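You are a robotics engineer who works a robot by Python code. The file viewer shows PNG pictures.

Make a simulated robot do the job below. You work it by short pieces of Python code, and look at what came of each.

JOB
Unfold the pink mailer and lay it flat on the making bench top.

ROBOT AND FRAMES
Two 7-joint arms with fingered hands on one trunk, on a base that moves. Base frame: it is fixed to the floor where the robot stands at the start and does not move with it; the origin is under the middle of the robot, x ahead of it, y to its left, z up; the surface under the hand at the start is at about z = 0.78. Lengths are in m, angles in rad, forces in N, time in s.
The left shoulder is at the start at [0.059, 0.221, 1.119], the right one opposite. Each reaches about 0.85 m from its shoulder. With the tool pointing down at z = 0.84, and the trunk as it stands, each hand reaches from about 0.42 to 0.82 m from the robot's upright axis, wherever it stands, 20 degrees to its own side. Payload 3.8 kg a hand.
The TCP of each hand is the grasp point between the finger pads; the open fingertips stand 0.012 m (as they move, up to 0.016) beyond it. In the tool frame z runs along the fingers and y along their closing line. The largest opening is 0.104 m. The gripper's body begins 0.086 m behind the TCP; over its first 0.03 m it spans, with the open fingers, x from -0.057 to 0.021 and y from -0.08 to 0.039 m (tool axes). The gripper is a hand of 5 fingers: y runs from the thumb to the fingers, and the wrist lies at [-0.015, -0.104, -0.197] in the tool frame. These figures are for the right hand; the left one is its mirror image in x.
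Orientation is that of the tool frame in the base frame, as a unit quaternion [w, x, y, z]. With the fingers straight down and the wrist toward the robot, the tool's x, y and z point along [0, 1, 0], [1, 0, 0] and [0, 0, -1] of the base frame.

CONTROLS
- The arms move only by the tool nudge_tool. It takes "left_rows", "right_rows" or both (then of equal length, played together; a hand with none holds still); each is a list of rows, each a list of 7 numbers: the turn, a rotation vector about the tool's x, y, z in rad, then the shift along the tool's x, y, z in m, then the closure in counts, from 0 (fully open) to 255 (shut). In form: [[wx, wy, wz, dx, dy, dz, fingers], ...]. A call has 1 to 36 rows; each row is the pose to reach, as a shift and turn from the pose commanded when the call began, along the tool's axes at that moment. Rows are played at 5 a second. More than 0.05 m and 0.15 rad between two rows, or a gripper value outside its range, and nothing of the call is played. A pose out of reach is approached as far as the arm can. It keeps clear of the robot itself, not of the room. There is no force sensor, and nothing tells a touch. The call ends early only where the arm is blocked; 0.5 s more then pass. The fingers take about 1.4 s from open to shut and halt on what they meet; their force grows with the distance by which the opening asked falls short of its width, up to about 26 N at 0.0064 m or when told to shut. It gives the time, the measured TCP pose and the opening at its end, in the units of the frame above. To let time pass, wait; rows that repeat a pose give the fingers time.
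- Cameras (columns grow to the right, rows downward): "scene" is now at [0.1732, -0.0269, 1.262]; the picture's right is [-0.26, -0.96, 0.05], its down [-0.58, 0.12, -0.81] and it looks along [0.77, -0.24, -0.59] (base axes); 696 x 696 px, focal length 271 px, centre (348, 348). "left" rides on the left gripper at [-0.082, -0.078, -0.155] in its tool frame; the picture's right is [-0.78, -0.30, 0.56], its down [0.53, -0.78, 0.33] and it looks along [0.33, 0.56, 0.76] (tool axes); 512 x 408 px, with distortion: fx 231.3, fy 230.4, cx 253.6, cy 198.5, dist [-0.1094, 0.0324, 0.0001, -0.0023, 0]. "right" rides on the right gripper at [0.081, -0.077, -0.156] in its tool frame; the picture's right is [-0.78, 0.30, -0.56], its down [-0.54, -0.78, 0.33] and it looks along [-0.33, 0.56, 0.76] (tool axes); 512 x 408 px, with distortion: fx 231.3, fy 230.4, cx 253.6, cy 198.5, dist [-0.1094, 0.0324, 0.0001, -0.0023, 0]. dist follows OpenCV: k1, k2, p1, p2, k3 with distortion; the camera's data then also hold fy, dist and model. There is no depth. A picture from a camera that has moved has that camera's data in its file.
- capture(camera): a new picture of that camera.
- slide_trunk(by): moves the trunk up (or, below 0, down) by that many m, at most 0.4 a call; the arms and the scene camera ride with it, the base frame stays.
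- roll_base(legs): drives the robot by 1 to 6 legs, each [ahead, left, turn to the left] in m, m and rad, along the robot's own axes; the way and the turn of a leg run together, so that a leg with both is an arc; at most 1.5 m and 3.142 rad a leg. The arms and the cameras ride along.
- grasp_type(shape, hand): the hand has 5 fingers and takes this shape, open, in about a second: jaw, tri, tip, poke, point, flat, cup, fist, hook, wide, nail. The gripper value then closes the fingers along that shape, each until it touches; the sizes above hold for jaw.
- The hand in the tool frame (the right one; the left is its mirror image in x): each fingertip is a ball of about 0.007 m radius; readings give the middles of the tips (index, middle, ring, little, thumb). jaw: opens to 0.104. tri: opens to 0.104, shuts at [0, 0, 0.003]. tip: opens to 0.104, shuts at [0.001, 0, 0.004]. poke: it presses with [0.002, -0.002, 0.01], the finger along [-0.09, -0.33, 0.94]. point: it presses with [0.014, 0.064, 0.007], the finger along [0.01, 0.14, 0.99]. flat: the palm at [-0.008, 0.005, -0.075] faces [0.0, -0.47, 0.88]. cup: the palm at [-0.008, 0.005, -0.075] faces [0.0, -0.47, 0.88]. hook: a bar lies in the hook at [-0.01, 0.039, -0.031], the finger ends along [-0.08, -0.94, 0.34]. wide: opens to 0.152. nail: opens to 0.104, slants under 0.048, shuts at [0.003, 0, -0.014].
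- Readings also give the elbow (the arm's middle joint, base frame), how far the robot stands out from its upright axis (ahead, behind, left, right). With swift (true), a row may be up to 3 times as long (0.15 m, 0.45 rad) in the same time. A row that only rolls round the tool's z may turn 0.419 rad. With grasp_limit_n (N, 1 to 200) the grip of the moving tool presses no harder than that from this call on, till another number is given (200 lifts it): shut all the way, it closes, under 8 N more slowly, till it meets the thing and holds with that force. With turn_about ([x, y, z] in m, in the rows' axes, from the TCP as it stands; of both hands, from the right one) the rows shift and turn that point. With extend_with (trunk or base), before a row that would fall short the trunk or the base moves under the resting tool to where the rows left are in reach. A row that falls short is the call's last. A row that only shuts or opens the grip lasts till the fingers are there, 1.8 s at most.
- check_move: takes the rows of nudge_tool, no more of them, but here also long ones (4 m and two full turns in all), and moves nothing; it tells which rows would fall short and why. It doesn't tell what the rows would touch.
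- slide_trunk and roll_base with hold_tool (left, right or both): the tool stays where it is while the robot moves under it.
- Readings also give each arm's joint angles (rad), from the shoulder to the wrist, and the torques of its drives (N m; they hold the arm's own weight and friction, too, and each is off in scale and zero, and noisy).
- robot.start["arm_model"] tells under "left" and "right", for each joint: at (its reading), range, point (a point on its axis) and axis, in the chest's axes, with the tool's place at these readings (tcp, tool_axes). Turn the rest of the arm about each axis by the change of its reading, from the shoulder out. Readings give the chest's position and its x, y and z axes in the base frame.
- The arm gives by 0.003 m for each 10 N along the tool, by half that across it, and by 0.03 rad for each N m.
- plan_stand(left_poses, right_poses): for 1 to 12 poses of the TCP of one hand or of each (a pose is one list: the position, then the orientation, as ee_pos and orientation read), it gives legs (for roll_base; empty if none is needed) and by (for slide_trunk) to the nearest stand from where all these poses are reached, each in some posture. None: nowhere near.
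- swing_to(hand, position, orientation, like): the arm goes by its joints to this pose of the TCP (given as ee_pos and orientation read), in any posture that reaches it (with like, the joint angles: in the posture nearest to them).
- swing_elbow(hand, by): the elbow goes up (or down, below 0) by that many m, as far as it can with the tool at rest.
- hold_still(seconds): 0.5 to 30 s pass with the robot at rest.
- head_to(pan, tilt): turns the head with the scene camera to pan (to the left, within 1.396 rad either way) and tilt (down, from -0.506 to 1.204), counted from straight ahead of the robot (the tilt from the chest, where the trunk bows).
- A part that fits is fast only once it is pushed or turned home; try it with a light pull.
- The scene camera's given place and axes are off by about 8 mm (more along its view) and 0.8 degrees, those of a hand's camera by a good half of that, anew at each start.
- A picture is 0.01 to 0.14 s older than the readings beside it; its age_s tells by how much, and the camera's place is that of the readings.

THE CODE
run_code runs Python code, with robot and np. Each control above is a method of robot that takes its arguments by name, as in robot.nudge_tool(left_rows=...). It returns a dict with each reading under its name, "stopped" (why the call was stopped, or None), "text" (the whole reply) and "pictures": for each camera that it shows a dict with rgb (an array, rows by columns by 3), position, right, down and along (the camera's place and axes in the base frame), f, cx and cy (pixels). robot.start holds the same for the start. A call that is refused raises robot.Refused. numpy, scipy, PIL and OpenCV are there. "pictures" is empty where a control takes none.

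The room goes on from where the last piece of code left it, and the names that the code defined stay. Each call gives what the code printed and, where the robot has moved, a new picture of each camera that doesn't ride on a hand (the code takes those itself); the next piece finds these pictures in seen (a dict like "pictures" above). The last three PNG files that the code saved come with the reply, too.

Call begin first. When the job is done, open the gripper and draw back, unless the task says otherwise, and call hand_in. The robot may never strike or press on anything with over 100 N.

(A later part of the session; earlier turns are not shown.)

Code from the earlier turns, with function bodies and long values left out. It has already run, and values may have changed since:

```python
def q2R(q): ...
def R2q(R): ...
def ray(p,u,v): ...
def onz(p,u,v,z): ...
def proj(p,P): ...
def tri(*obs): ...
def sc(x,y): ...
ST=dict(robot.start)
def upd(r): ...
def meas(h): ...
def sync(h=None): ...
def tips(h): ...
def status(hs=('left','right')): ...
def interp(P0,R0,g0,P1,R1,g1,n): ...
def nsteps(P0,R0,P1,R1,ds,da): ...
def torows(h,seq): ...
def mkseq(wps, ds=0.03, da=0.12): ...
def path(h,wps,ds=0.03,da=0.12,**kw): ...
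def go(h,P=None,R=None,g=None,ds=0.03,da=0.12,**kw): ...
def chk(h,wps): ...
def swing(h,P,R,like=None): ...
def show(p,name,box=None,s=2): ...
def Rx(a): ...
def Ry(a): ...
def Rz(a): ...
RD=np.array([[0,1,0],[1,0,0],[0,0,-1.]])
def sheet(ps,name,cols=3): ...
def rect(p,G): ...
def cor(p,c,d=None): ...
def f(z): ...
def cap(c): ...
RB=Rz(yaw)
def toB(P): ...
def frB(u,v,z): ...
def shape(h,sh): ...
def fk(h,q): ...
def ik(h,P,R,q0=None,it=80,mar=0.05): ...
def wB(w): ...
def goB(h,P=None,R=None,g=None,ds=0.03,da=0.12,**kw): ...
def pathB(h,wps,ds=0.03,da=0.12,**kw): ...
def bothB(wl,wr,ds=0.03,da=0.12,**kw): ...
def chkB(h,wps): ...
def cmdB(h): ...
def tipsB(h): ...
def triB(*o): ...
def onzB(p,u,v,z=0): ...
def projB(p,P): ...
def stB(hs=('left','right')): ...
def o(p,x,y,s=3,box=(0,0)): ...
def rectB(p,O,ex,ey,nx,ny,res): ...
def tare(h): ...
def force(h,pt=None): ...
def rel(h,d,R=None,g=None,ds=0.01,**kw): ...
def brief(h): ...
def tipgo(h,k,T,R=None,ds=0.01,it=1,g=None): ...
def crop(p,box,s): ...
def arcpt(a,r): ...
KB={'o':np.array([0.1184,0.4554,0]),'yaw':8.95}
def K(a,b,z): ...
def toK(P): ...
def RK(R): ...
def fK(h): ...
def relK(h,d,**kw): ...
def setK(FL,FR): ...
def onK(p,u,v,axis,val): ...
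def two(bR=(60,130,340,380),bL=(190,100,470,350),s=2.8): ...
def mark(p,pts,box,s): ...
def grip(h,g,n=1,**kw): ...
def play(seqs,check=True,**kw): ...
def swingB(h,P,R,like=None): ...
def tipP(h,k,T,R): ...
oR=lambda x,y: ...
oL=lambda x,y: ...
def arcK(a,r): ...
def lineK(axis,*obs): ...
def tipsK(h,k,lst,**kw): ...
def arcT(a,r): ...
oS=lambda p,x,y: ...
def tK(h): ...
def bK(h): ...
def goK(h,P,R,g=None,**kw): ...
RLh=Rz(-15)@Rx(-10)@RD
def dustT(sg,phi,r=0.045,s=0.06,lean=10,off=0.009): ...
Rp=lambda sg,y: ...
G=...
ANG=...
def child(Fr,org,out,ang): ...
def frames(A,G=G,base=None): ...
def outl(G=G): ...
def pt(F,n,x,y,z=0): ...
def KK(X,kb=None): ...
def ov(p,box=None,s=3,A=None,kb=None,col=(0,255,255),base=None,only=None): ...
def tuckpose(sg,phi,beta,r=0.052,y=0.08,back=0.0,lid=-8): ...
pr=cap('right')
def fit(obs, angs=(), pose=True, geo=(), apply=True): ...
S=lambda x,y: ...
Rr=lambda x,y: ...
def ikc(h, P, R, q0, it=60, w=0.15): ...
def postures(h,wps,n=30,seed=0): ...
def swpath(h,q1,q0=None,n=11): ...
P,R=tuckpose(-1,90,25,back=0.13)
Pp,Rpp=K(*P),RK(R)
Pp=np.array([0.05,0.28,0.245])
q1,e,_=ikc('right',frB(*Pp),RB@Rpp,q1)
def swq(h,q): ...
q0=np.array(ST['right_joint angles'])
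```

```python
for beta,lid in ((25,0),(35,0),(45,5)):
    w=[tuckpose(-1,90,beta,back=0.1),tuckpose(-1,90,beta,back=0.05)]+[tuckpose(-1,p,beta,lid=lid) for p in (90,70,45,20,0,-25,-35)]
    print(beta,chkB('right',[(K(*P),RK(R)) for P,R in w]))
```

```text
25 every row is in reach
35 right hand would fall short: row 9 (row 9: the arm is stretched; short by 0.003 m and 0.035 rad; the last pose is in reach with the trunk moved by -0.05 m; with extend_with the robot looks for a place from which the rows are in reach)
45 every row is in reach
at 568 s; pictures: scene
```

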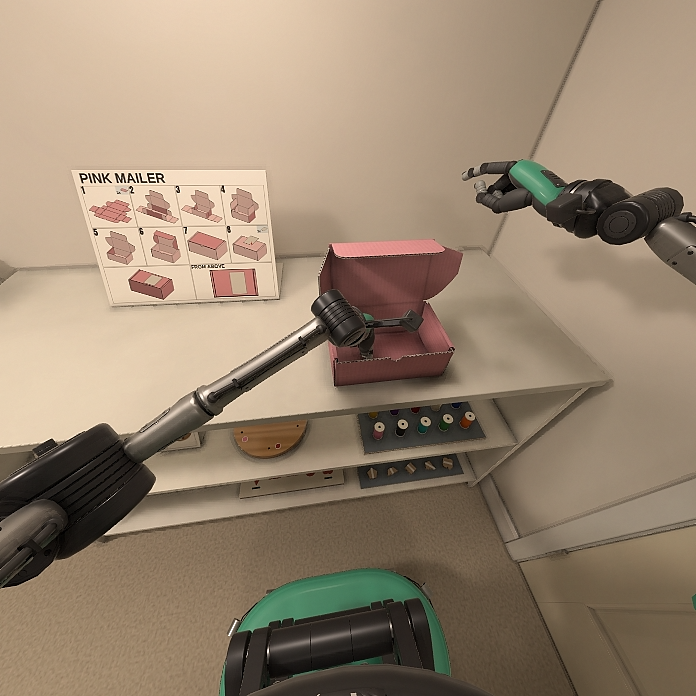

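```python
BE=30
P,R=tuckpose(-1,90,BE,back=0.09,lid=-6.5)
pathB('right',[(K(0.09,-0.17,0.265),None),(K(*P),RK(R))]); bK('right')
shape('right','tri'); grip('right',130)
P,R=tuckpose(-1,90,BE,back=0.04,lid=-6.5); goK('right',P,R); bK('right')
w=[tuckpose(-1,p,BE,lid=0) for p in (90,70,45,20,0,-25,-35)]
print(chkB('right',[(K(*P),RK(R)) for P,R in w]))
pr=cap('right'); ps=cap('scene'); sheet([ov(pr,(60,60,400,380),2.4),ov(ps,(300,200,540,400),3.8)],'r.png',2); print(ST['right_fingertips'], ST['stands out'])
```

```text
r cmdK [ 0.0743 -0.1579  0.2312] idx [ 0.075  -0.1498  0.2969] th [ 0.0515 -0.1697  0.2684] F [1.9 3.1 1.7] q [ 1.38  1.28 -1.64  1.38  0.81  1.28  0.98]
tri 0.0985 [[0.0087, 0.059, 0.003], [-0.009, 0.0535, 0.0047], [-0.0249, -0.0091, -0.0585], [-0.0365, -0.0087, -0.0636], [0.0003, -0.0555, 0.0034]]
r cmdK [ 0.0989 -0.1146  0.2267] idx [ 0.1001 -0.1059  0.2569] th [ 0.0954 -0.1104  0.1925] F [1.7 4.2 2.4] q [ 1.37  1.18 -1.61  1.37  0.83  1.2   0.91]
right hand would fall short: row 6, 7 (row 6: joint 3, 7 at its end (1 is at the shoulder); short by 0.019 m and 0.401 rad; another posture of the arm reaches the last pose; with extend_with the robot looks for a place from which the rows are in reach)
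[[0.008, 0.0317, 0.0038], [-0.0082, 0.0318, 0.0034], [-0.0251, -0.0075, -0.0559], [-0.0363, -0.008, -0.0619], [-0.0004, -0.0325, 0.0031]] [0.623, 0.364, 0.337, 0.536]
at 576 s; pictures: scene, r.png
```

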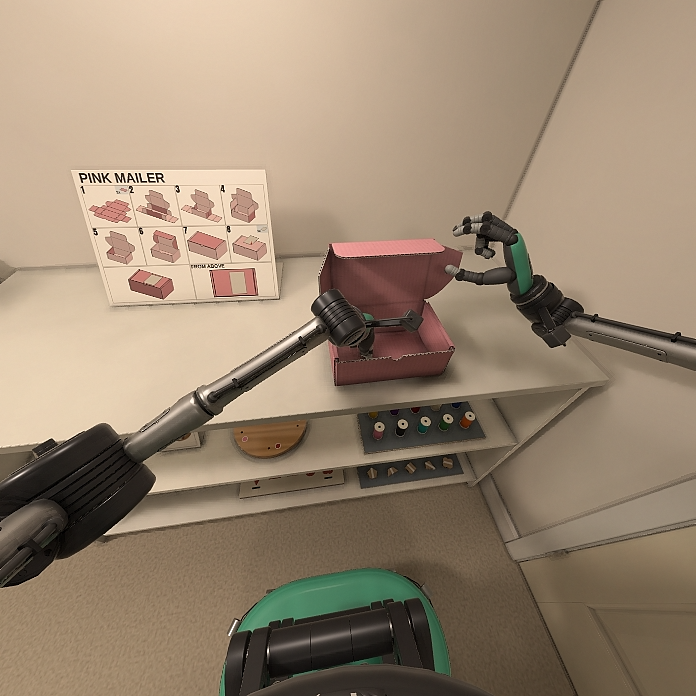

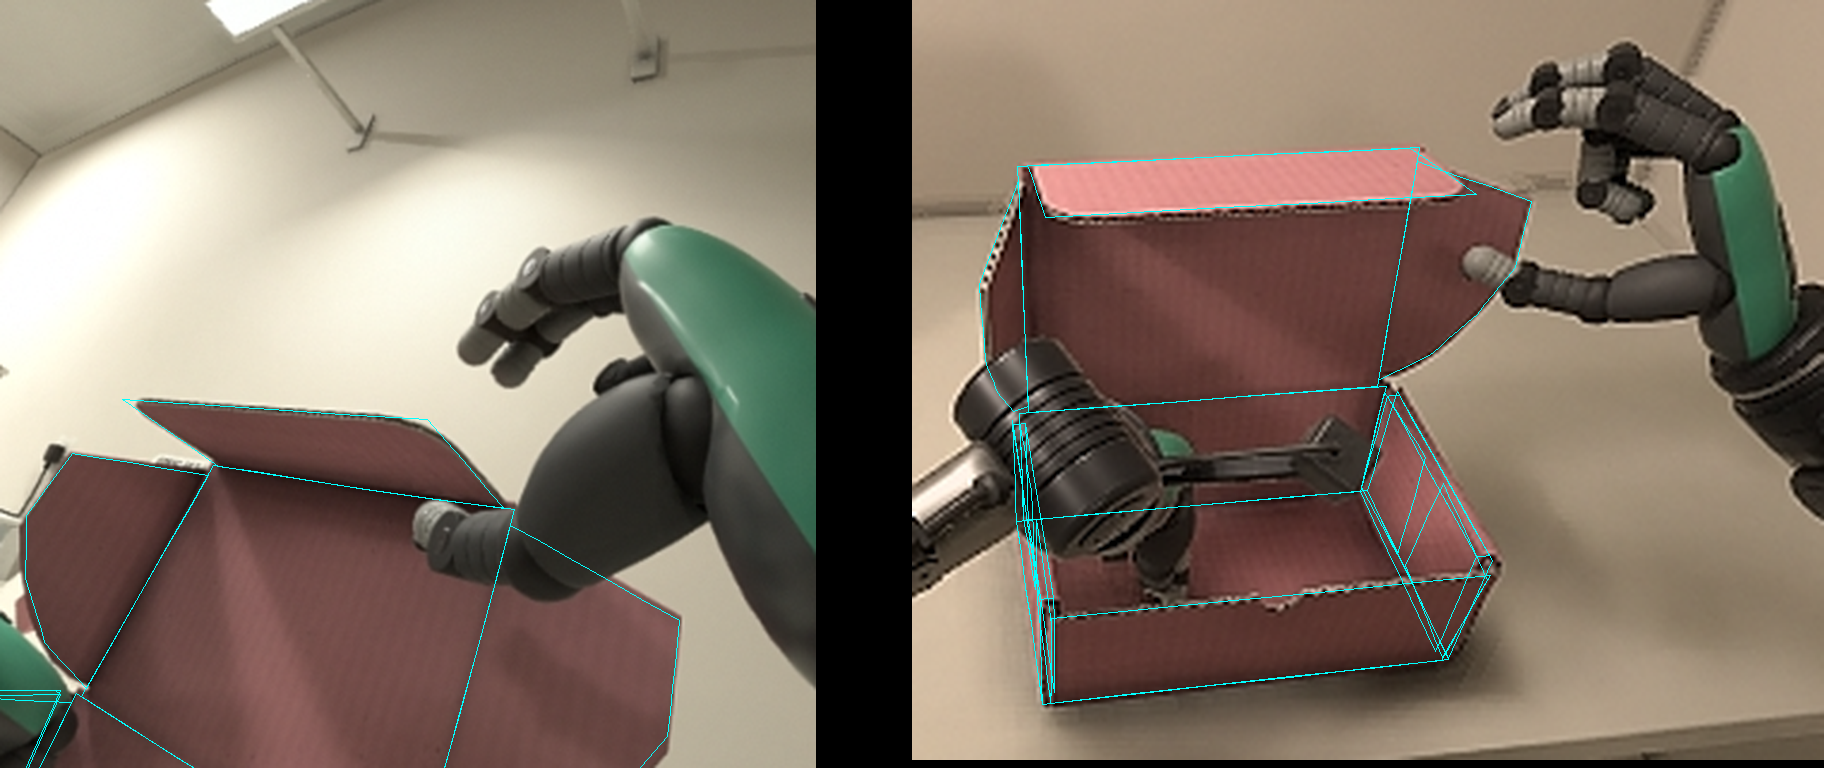

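```python
for beta in (20,30,45,60):
  for lid in (0,8):
    w=[tuckpose(-1,90,beta,back=0.04,lid=-6.5)]+[tuckpose(-1,p,beta,lid=-6.5+(lid+6.5)*min(1,(90-p)/60)) for p in np.linspace(90,-30,21)]
    print(beta,lid,chkB('right',[(K(*P),RK(R)) for P,R in w])[:200])
```

```text
20 0 right hand would fall short: row 19, 20, 21, 22 (row 19: joint 3, 7 at its end (1 is at the shoulder); short by 0.005 m and 0.105 rad; another posture of the arm reaches the last pose; with extend_wit
20 8 right hand would fall short: row 20, 21, 22 (row 20: joint 3, 7 at its end (1 is at the shoulder); short by 0.003 m and 0.07 rad; another posture of the arm reaches the last pose; with extend_with the
30 0 right hand would fall short: row 18, 19, 20, 21, 22 (row 18: joint 3, 7 at its end (1 is at the shoulder); short by 0.002 m and 0.07 rad; another posture of the arm reaches the last pose; with extend_
30 8 right hand would fall short: row 19, 20, 21, 22 (row 19: joint 3, 7 at its end (1 is at the shoulder); short by 0.002 m and 0.07 rad; another posture of the arm reaches the last pose; with extend_with
45 0 right hand would fall short: row 16, 17, 18, 19, 20, 21, 22 (row 16: joint 3, 7 at its end (1 is at the shoulder); short by 0.004 m and 0.087 rad; the last pose is in reach with the trunk moved by -0.
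45 8 right hand would fall short: row 17, 18, 19, 20, 21, 22 (row 17: joint 3, 7 at its end (1 is at the shoulder); short by 0.004 m and 0.122 rad; another posture of the arm reaches the last pose; with ex
60 0 right hand would fall short: row 22 (row 22: the arm is stretched; short by 0.005 m and 0.087 rad; no clear posture reaches the last pose from here; it does with the base 0.1 m ahead and 0.0 to the le
60 8 every row is in reach
at 579 s; pictures: scene
```

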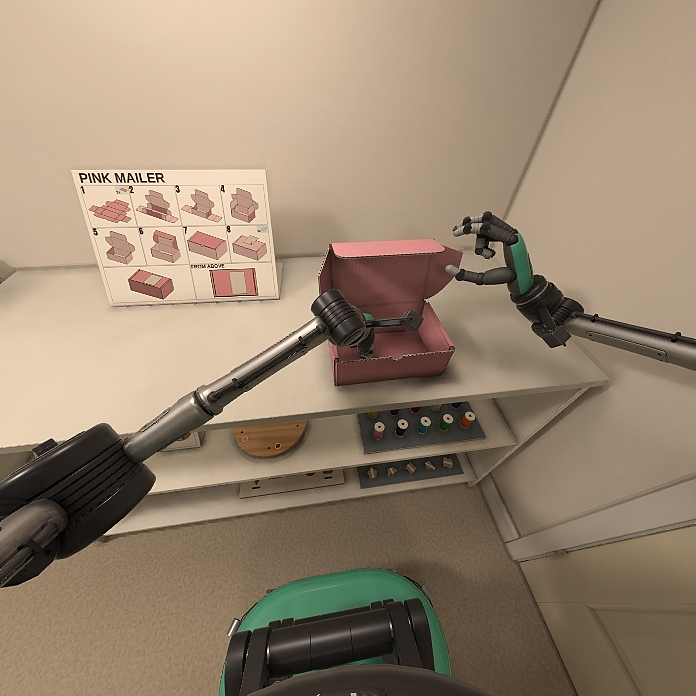

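```python
BE=25
tp=lambda p,lid,back=0: tuckpose(-1,p,BE,r=0.047,y=0.078,lid=lid,back=back)
goK('right',*tp(90,-6.5,0.03)); goK('right',*tp(90,-6.5),ds=0.012)
grip('right',255,1,grasp_limit_n=20); print(ST['right_width'],ST['right_fingertips'])
pr=cap('right'); a1=ov(pr,(60,60,400,380),2.2)
pathB('right',[(K(*P),RK(R)) for P,R in [tp(p,-6.5+(90-p)/90*6.5) for p in np.linspace(80,40,5)]],da=0.08); bK('right'); print(ST['right_width'])
pr=cap('right'); ps=cap('scene'); A=dict(ANG,tuck=40,lid=-3)
sheet([a1,ov(pr,(60,60,400,380),2.2,A=A)],'r.png',2); show(ov(ps,(300,170,540,400),4,A=A),'s.png',None,1)
```

```text
0.0 [[0.0073, 0.0015, 0.0039], [-0.0068, 0.0044, 0.0038], [-0.0242, -0.0067, -0.0577], [-0.036, -0.0086, -0.0638], [0.0001, -0.0102, 0.0026]]
r cmdK [ 0.1356 -0.078   0.2542] idx [ 0.1333 -0.0723  0.2566] th [ 0.1276 -0.0755  0.2448] F [8.  9.7 3.5] q [ 1.8   1.23 -1.83  1.54  0.47  0.57  1.94]
0.0
at 590 s; pictures: scene, r.png, s.png
```

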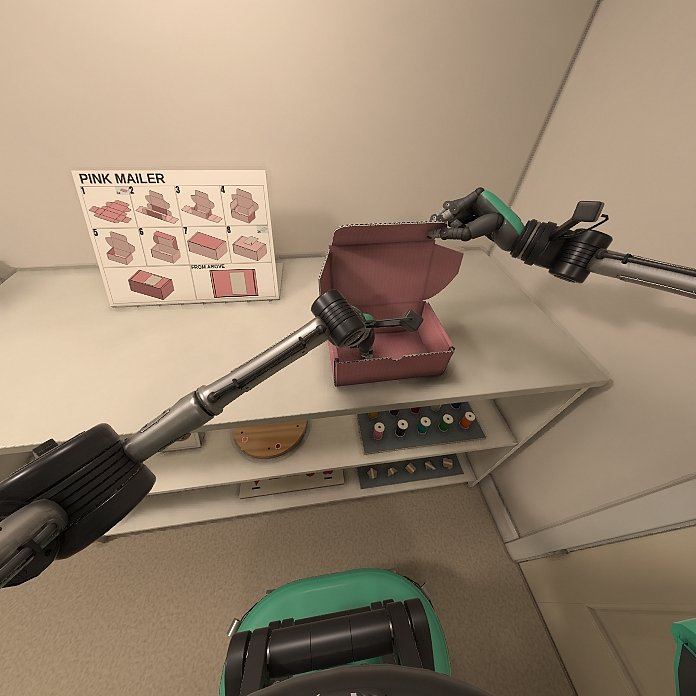

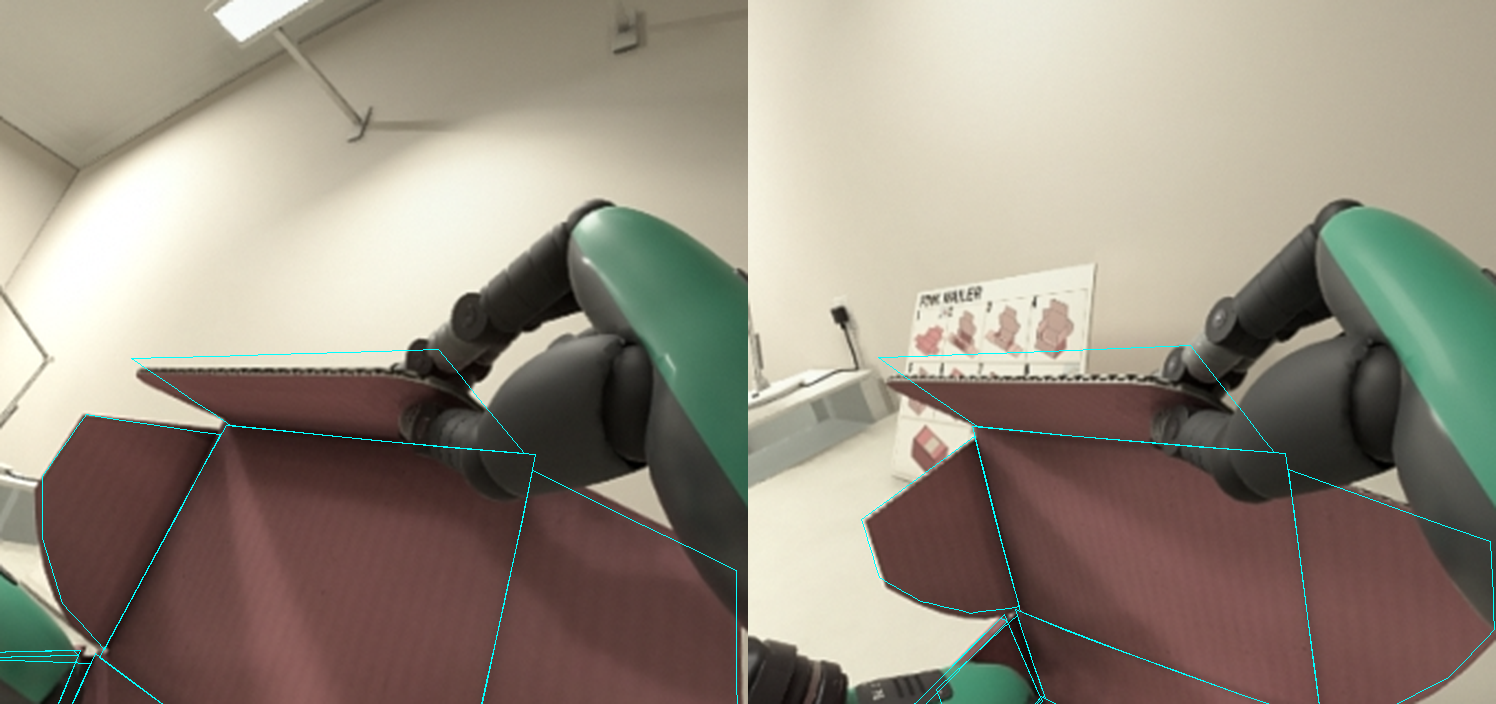

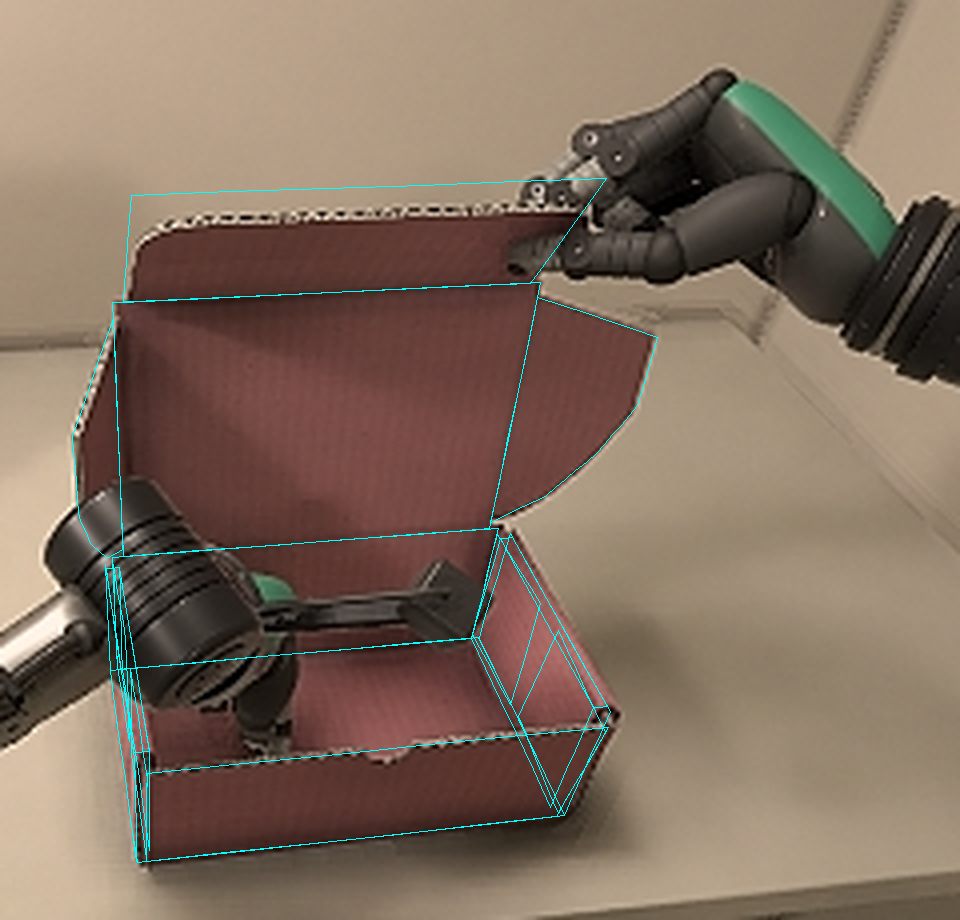

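```python
for lid in (0,6,12):
    ph=np.linspace(35,-30,14)
    w=[tp(p,-3+(lid+3)*min(1,(40-p)/40)) for p in ph]
    print(lid,chkB('right',[(K(*P),RK(R)) for P,R in w])[:160])
print(ph)
```

```text
0 right hand would fall short: row 10, 11, 12, 13, 14 (row 10: joint 3, 7 at its end (1 is at the shoulder); short by 0.003 m and 0.087 rad; another posture of th
6 right hand would fall short: row 11, 12, 13, 14 (row 11: joint 3, 7 at its end (1 is at the shoulder); short by 0.003 m and 0.087 rad; another posture of the ar
12 right hand would fall short: row 12, 13, 14 (row 12: joint 3, 7 at its end (1 is at the shoulder); short by 0.004 m and 0.087 rad; another posture of the arm re
[ 35.  30.  25.  20.  15.  10.   5.   0.  -5. -10. -15. -20. -25. -30.]
at 592 s; pictures: scene
```

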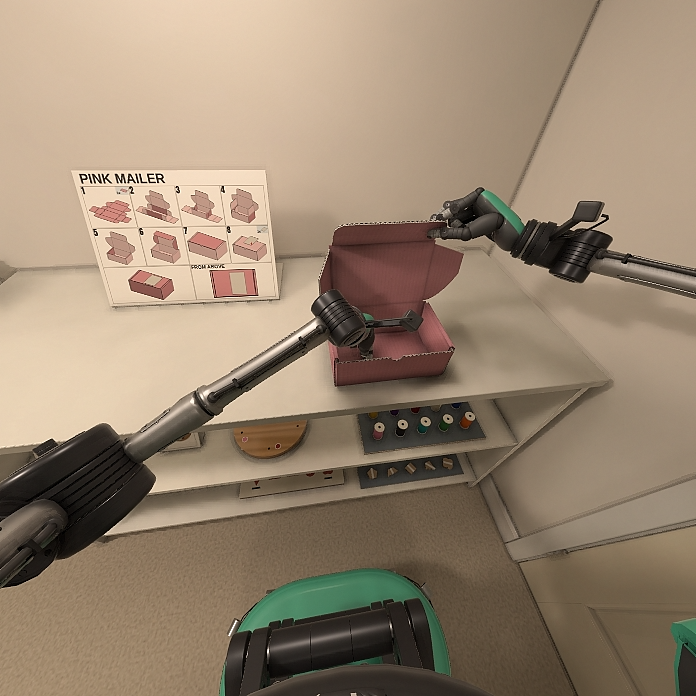

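```python
print(toB(ST['right_elbow']))
r=upd(robot.swing_elbow(hand='right',by=-0.3)); print(r['text'][:300]); print(toB(ST['right_elbow'])); bK('right')
for lid in (0,6,12):
    w=[tp(p,-3+(lid+3)*min(1,(40-p)/40)) for p in ph]
    print(lid,chkB('right',[(K(*P),RK(R)) for P,R in w])[:160])
```

```text
[-0.2505  0.129   0.323 ]
clock: 596.6
left_ee_pos: [0.4863, -0.3501, 0.7921]
left_orientation: [0.055, 0.809, 0.581, -0.068]
left_width: 0.0
left_shape: tip
left_fingertips: [[-0.0022, -0.0049, 0.0012], [0.0089, -0.0028, -0.0492], [0.0246, -0.0074, -0.0555], [0.0362, -0.0082, -0.0625], [0.0077, 0.0062, -0.0016]]
left_joint 
[-0.2442  0.2004  0.1492]
r cmdK [ 0.1356 -0.078   0.2542] idx [ 0.1356 -0.0716  0.2591] th [ 0.1284 -0.0748  0.2478] F [0.8 6.6 6.3] q [ 0.68  0.76 -0.12  1.54 -1.1   0.8   2.93]
0 right hand would fall short: row 10, 11, 12, 13, 14 (row 10: joint 3, 7 at its end (1 is at the shoulder); short by 0.003 m and 0.087 rad; another posture of th
6 right hand would fall short: row 11, 12, 13, 14 (row 11: joint 3, 7 at its end (1 is at the shoulder); short by 0.003 m and 0.087 rad; another posture of the ar
12 right hand would fall short: row 12, 13, 14 (row 12: joint 3, 7 at its end (1 is at the shoulder); short by 0.004 m and 0.087 rad; another posture of the arm re
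at 597 s; pictures: scene
```

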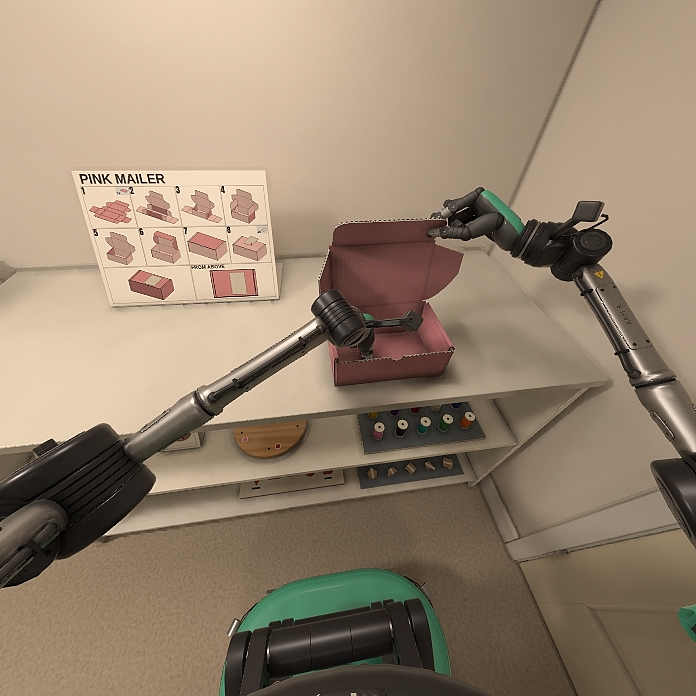

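```python
w=[tp(p,-3+(4+3)*min(1,(40-p)/40)) for p in np.linspace(35,-5,9)]
pathB('right',[(K(*P),RK(R)) for P,R in w],da=0.08); bK('right')
pr=cap('right'); ps=cap('scene'); A=dict(ANG,tuck=-5,lid=4); a1=ov(pr,(60,60,400,380),2.2,A=A); s1=ov(ps,(300,170,540,400),3.3,A=A)
w=[tp(p,l) for p,l in ((5,0),(15,-4),(20,-6))]
pathB('right',[(K(*P),RK(R)) for P,R in w],da=0.08)
grip('right',130); goK('right',*tp(20,-6,0.06)); bK('right')
pr=cap('right'); ps=cap('scene'); A=dict(ANG,tuck=20,lid=-6)
sheet([a1,ov(pr,(60,60,400,380),2.2,A=A)],'r.png',2); sheet([s1,ov(ps,(300,170,540,400),3.3,A=A)],'s.png',2)
```

```text
r cmdK [ 0.1491 -0.078   0.2626] idx [ 0.151  -0.0704  0.27  ] th [ 0.1391 -0.0762  0.2616] F [17.2 19.9  0.9] q [ 2.37  0.98 -2.44  1.37  0.08  0.7   3.02]
r cmdK [ 0.1559 -0.1324  0.285 ] idx [ 0.1863 -0.1261  0.2987] th [ 0.122  -0.1303  0.2786] F [17.1 16.  -0.6] q [ 2.24  1.08 -2.27  1.26  0.15  0.77  2.72]
at 607 s; pictures: scene, r.png, s.png
```

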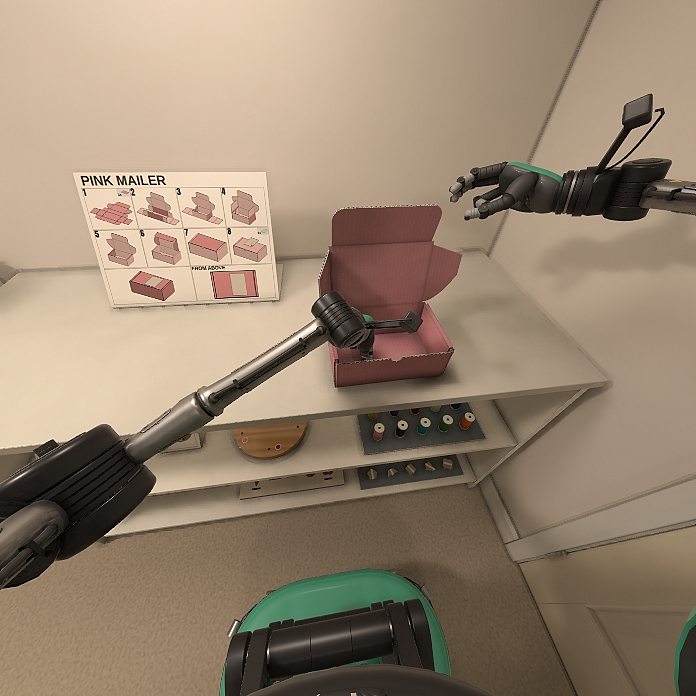

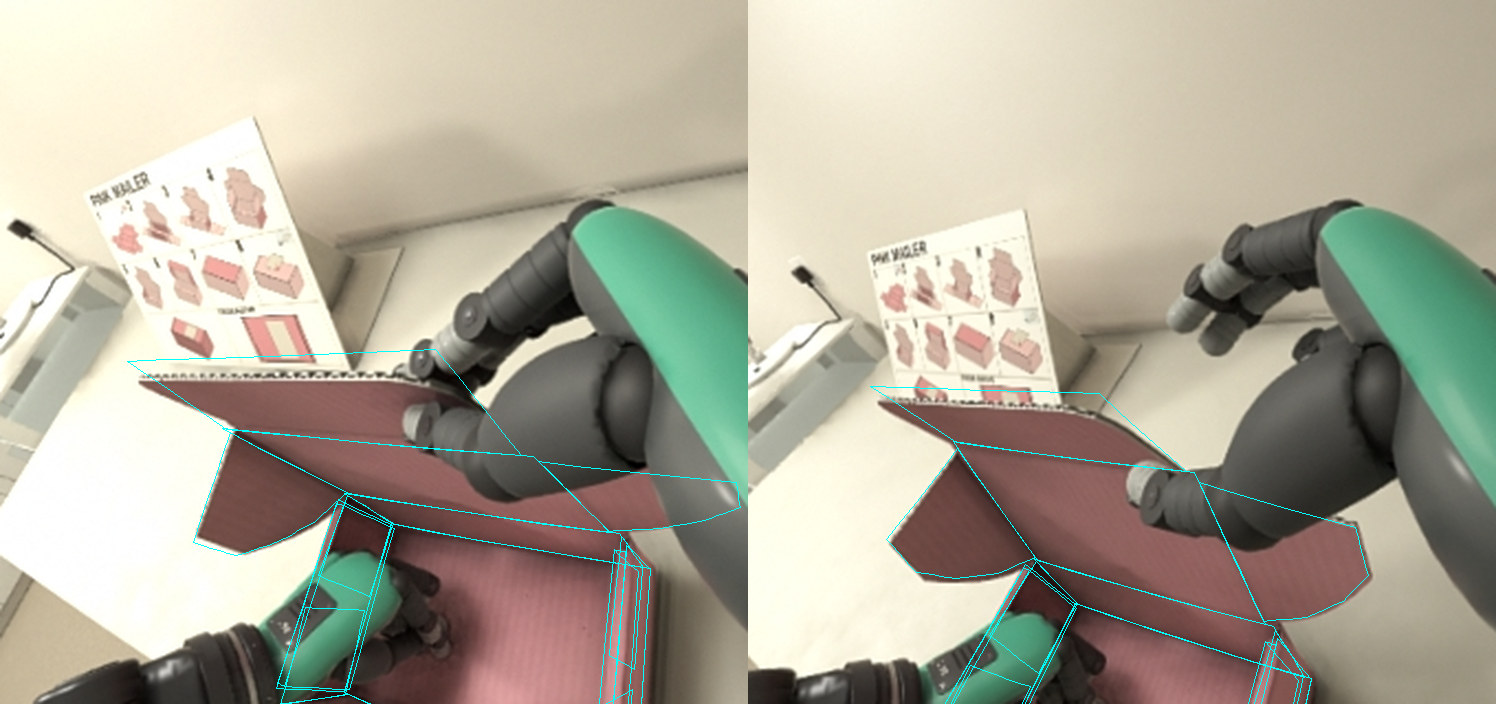

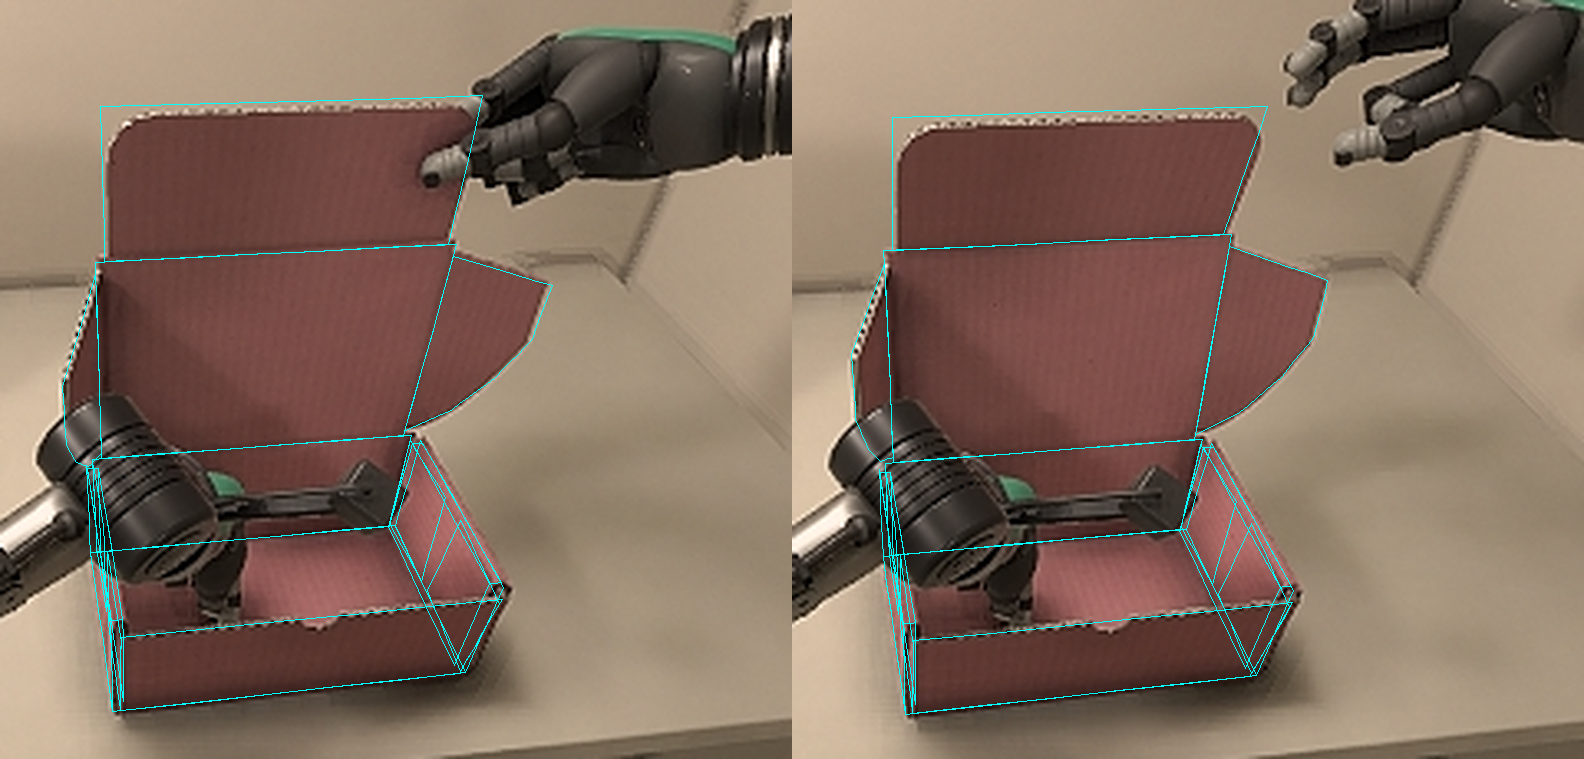

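```python
S=lambda x,y:o(ps,x-792,y,3.3,(300,170)); Rr=lambda x,y:o(pr,x-748,y,2.2,(60,60))
G['T']=0.072; ANG.update(tuck=25,lid=-6)
BE=40
tp=lambda p,lid,back=0: tuckpose(-1,p,BE,r=0.045,y=0.075,lid=lid,back=back)
w=[tp(25,-6,0.08)]+[tp(p,l) for p,l in ((25,-6),(0,0),(-15,3),(-32,5))]
out=postures('right',[(K(*P),RK(R)) for P,R in w])
```

```text
0.38 0.0 [ 1.01  0.81 -0.13  1.45  1.55 -1.2   0.3 ] [ 1.57  0.58 -0.71  0.78  1.54 -1.62  0.64]
0.29 0.0 [ 1.08  0.29  0.38  1.45  0.97 -1.65  0.16] [ 1.5   0.49 -0.44  0.78  1.31 -1.71  0.63]
0.16 0.0 [ 1.03  0.89 -0.23  1.45 -1.51  1.13 -2.84] [ 1.63  0.63 -0.9   0.78 -1.43  1.56 -2.5 ]
0.06 0.0 [ 2.26 -0.21  2.05  1.45 -0.94 -1.66 -0.97] [ 2.04 -0.1   1.93  0.78 -1.3  -1.72 -0.08]
0.04 0.0 [-0.91  1.92  1.13  1.45  2.64 -0.64 -0.09] [-1.12  2.46  1.25  0.78  2.49 -1.31  0.5 ]
at 607 s; pictures: none, as the robot has not moved
```

```python
goK('right',(0.10,-0.20,0.32),None if False else Rz(-KB['yaw'])@cmdB('right')[1]); bK('right')
P,R=tp(25,-6,0.10); P=P+np.array([-0.04,-0.02,0.0]); print(P)
q1,e,_=ikc('right',frB(*K(*P)),RB@RK(R),out[0][1][0]); print(np.round(q1,2),e)
swpath('right',q1,n=7)
```

```text
r cmdK [ 0.1  -0.2   0.32] idx [ 0.1325 -0.1938  0.3304] th [ 0.0682 -0.1979  0.3103] F [19.9 20.7 -0.6] q [ 2.42  1.3  -2.26  1.32 -0.11  0.92  2.89]
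[ 0.1002 -0.1716  0.3193]
[ 0.89  0.95 -0.02  1.54  1.67 -1.23  0.31] 3.41283809210473e-16
0.0 tcp [0.16 0.26 0.32] cam [0.06 0.15 0.44] wr [0.04 0.08 0.37] el [-0.28  0.12  0.37]
0.2 tcp [0.22 0.29 0.41] cam [0.07 0.2  0.47] wr [0.07 0.13 0.39] el [-0.26  0.13  0.36]
0.3 tcp [0.27 0.29 0.46] cam [0.09 0.24 0.49] wr [0.08 0.17 0.41] el [-0.24  0.14  0.35]
0.5 tcp [0.3  0.27 0.46] cam [0.11 0.26 0.51] wr [0.09 0.2  0.42] el [-0.22  0.14  0.32]
0.7 tcp [0.29 0.27 0.41] cam [0.12 0.27 0.5 ] wr [0.08 0.2  0.43] el [-0.22  0.15  0.29]
0.8 tcp [0.24 0.29 0.35] cam [0.1  0.26 0.48] wr [0.06 0.18 0.42] el [-0.22  0.16  0.25]
1.0 tcp [0.16 0.29 0.32] cam [0.04 0.22 0.46] wr [0.03 0.13 0.4 ] el [-0.24  0.16  0.21]
at 610 s; pictures: scene
```

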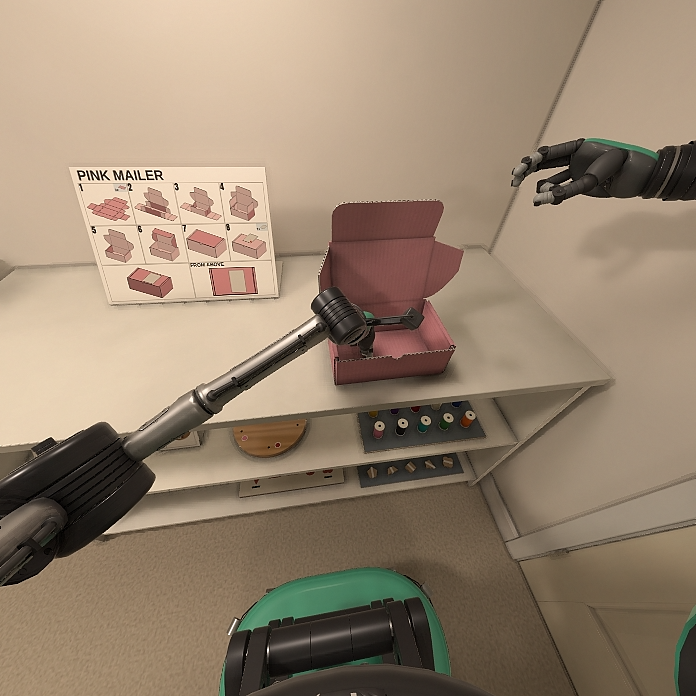

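```python
q0=np.array(ST['right_joint angles'])
swq('right',(q0+q1)/2); bK('right')
swq('right',q1); bK('right')
goK('right',*tp(25,-6,0.05)); bK('right')
w=[tp(p,l) for p,l in zip(np.linspace(25,-35,13),np.linspace(-6,6,13))]
print(chkB('right',[(K(*P),RK(R)) for P,R in w])[:200])
pr=cap('right'); ps=cap('scene'); sheet([ov(pr,(60,60,400,380),2.3),ov(ps,(300,170,540,400),3.3)],'r.png',2)
```

```text
r cmdK [ 0.2382 -0.1904  0.4567] idx [ 0.2576 -0.2013  0.4827] th [ 0.22   -0.1698  0.4364] F [8.  6.3 3. ] q [ 1.75  1.14 -1.27  1.43  0.7  -0.13  1.74]
r cmdK [ 0.0998 -0.1713  0.3194] idx [ 0.1298 -0.1633  0.3331] th [ 0.0672 -0.1696  0.3088] F [-4.2  1.2  2.2] q [ 0.96  1.18 -0.31  1.54  1.95 -1.02  0.25]
r cmdK [ 0.1485 -0.1133  0.2883] idx [ 0.1792 -0.1044  0.3009] th [ 0.1166 -0.1109  0.2768] F [-3.1  2.6  2.7] q [ 1.08  0.99 -0.45  1.48  1.76 -0.96  0.3 ]
every row is in reach
at 619 s; pictures: scene, r.png
```

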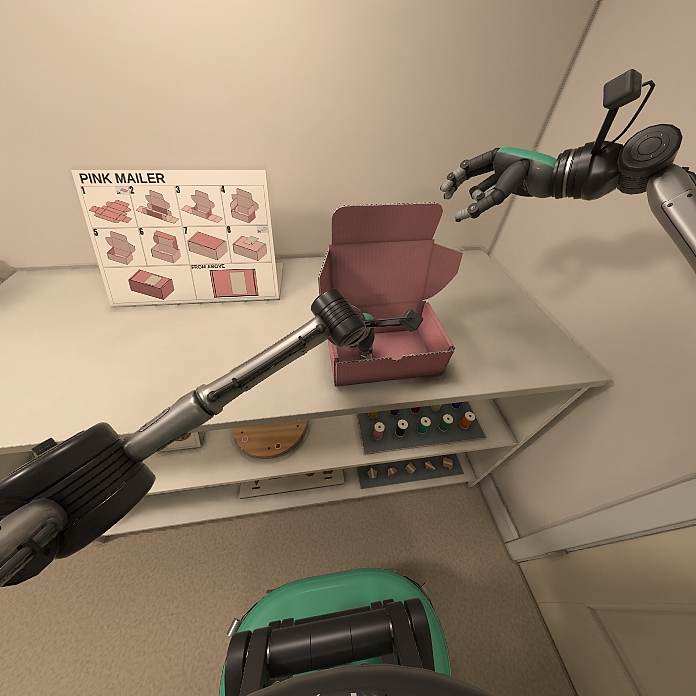

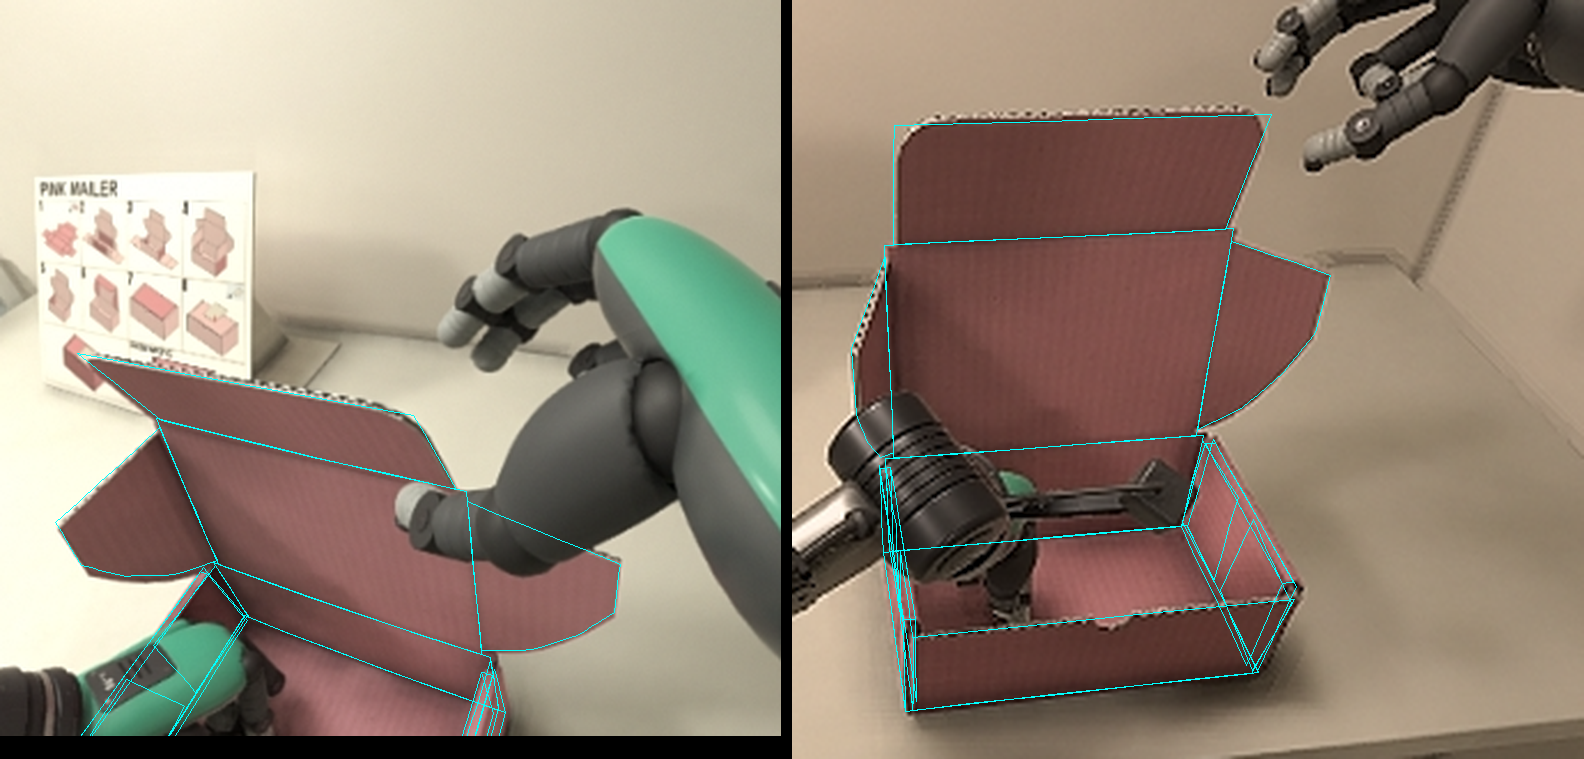

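```python
G['T']=0.074
goK('right',*tp(25,-6),ds=0.015)
grip('right',255,1,grasp_limit_n=20)
w=[tp(p,l) for p,l in zip(np.linspace(25,-30,12),np.linspace(-6,3,12))]
pathB('right',[(K(*P),RK(R)) for P,R in w],da=0.08); bK('right')
pr=cap('right'); ps=cap('scene'); A=dict(ANG,tuck=-24,lid=0); a1=ov(pr,(60,60,400,380),2.2,A=A); s1=ov(ps,(300,170,540,400),3.3,A=A)
w=[tp(p,l) for p,l in ((-15,-2),(-2,-6))]
pathB('right',[(K(*P),RK(R)) for P,R in w],da=0.08)
grip('right',130); goK('right',*tp(-2,-6,0.055)); bK('right')
pr=cap('right'); ps=cap('scene'); A=dict(ANG,tuck=0,lid=-6)
sheet([a1,ov(pr,(60,60,400,380),2.2,A=A)],'r.png',2); sheet([s1,ov(ps,(300,170,540,400),3.3,A=A)],'s.png',2)
```

```text
r cmdK [ 0.1706 -0.075   0.2544] idx [ 0.1755 -0.066   0.2588] th [ 0.1617 -0.0737  0.2581] F [-2.9  5.3  0.8] q [ 1.61  0.58 -0.76  0.75  1.59 -1.61  0.63]
r cmdK [ 0.1852 -0.1171  0.2924] idx [ 0.2126 -0.1072  0.2885] th [ 0.1463 -0.1147  0.2957] F [-0.8  7.5  2.7] q [ 1.54  0.73 -0.69  0.93  1.64 -1.43  0.48]
at 633 s; pictures: scene, r.png, s.png
```

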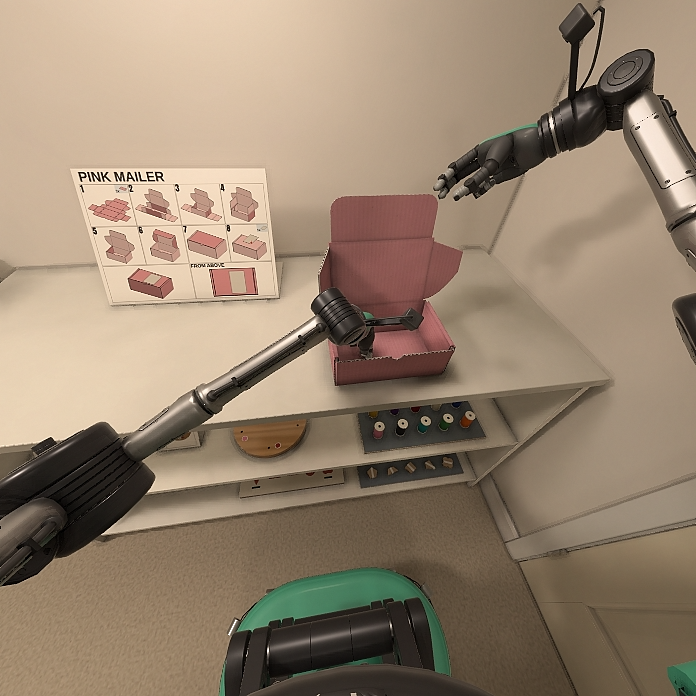

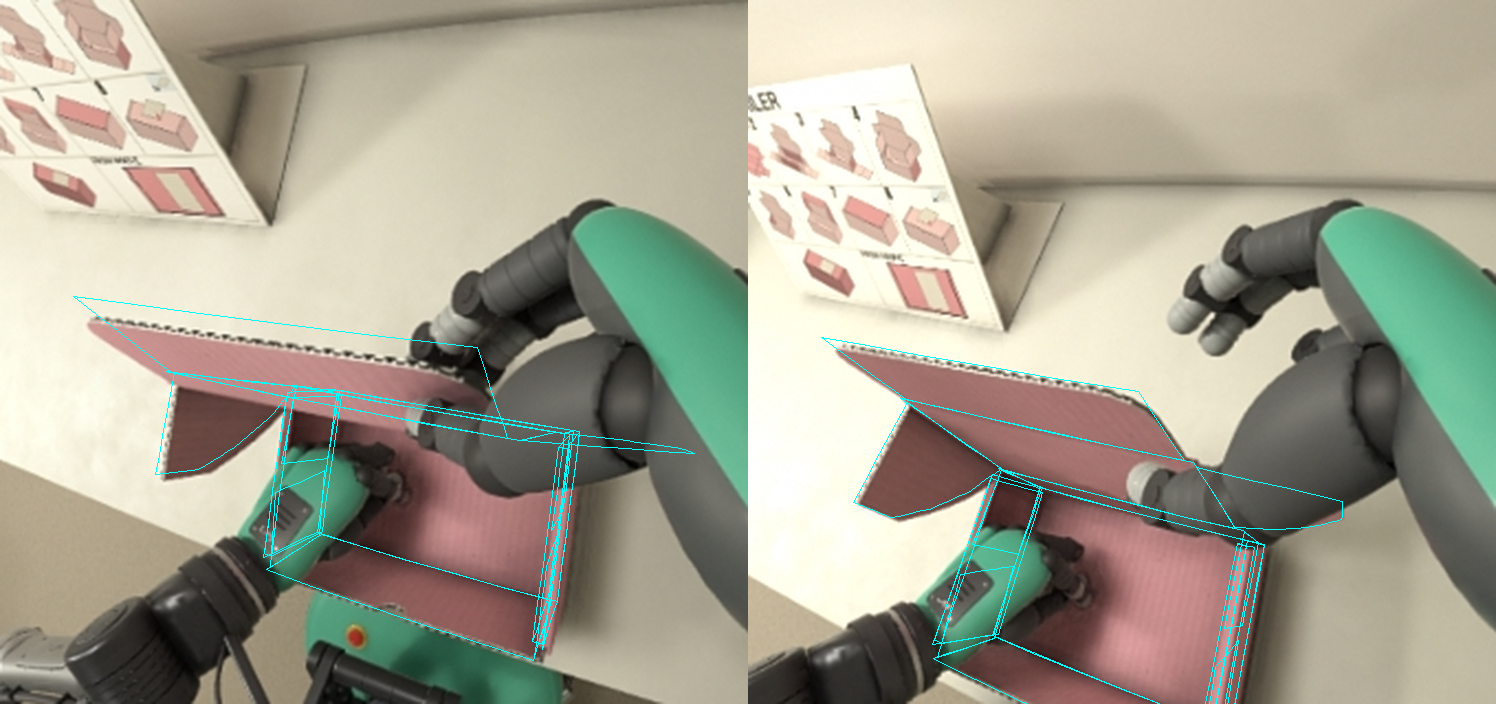

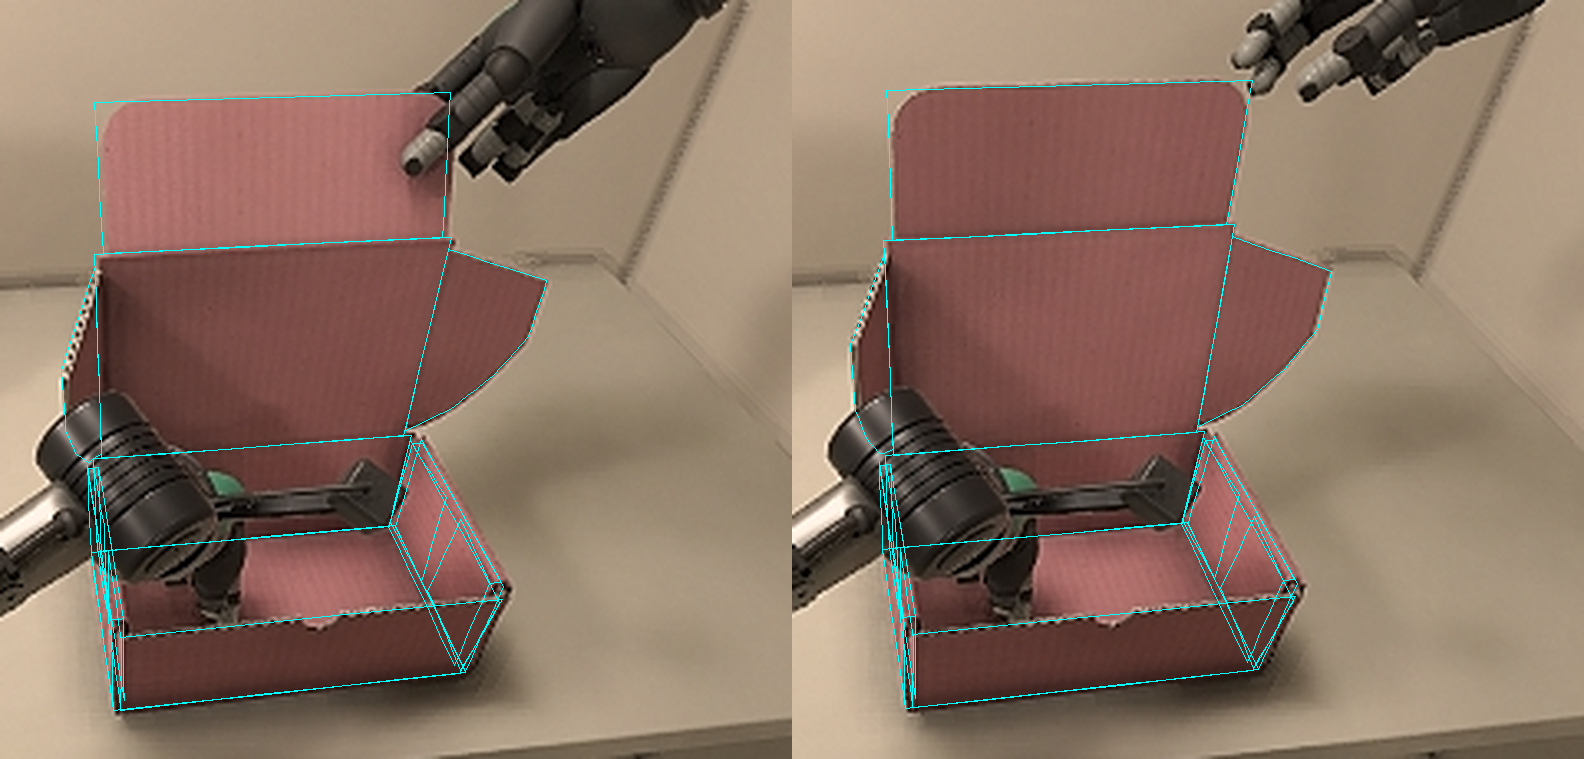

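```python
ANG.update(tuck=2,lid=-6)
def Rw(sg,roll): return Rx(-sg*roll)@Rz(-sg*90)@RD
print(np.round(Rw(-1,20),2))
Rc=Rz(-KB['yaw'])@cmdB('right')[1]
pathB('right',[(K(0.15,-0.16,0.30),None),(K(0.06,-0.15,0.26),RK(Rw(-1,25))),(K(0.06,-0.11,0.13),RK(Rw(-1,5)))]); bK('right')
grip('right',170)
w=[((0.06,-0.11,0.077),Rw(-1,r)) for r in (0,15,30,45)]
print(chkB('right',[(K(*P),RK(R)) for P,R in w])[:200])
goK('right',(0.06,-0.11,0.10),Rw(-1,0)); bK('right'); bK('left')
pr=cap('right'); pl=cap('left'); sheet([ov(pr,(60,100,400,408),2.4),ov(pl,(240,0,512,300),2.6)],'r.png',2)
```

```text
[[-1.    0.    0.  ]
 [ 0.    0.94  0.34]
 [ 0.    0.34 -0.94]]
r cmdK [ 0.06 -0.11  0.13] idx [ 0.0509 -0.0776  0.1291] th [ 0.0611 -0.1438  0.1249] F [-4.2  4.3  4.2] q [ 1.15  0.8  -0.58  1.29  1.73 -1.71 -1.22]
every row is in reach
r cmdK [ 0.06 -0.11  0.1 ] idx [ 0.0502 -0.0856  0.0944] th [ 0.0592 -0.1348  0.0954] F [-3.7  3.7  5. ] q [ 1.12  0.79 -0.63  1.32  1.65 -1.68 -1.23]
l cmdK [0.06  0.035 0.007] idx [0.0588 0.0317 0.0097] th [0.0689 0.0395 0.0122] F [ -0.1  -2.5 -14. ] q [ 1.06  0.13 -1.1   1.5   0.44 -1.25  0.93]
at 643 s; pictures: scene, r.png
```

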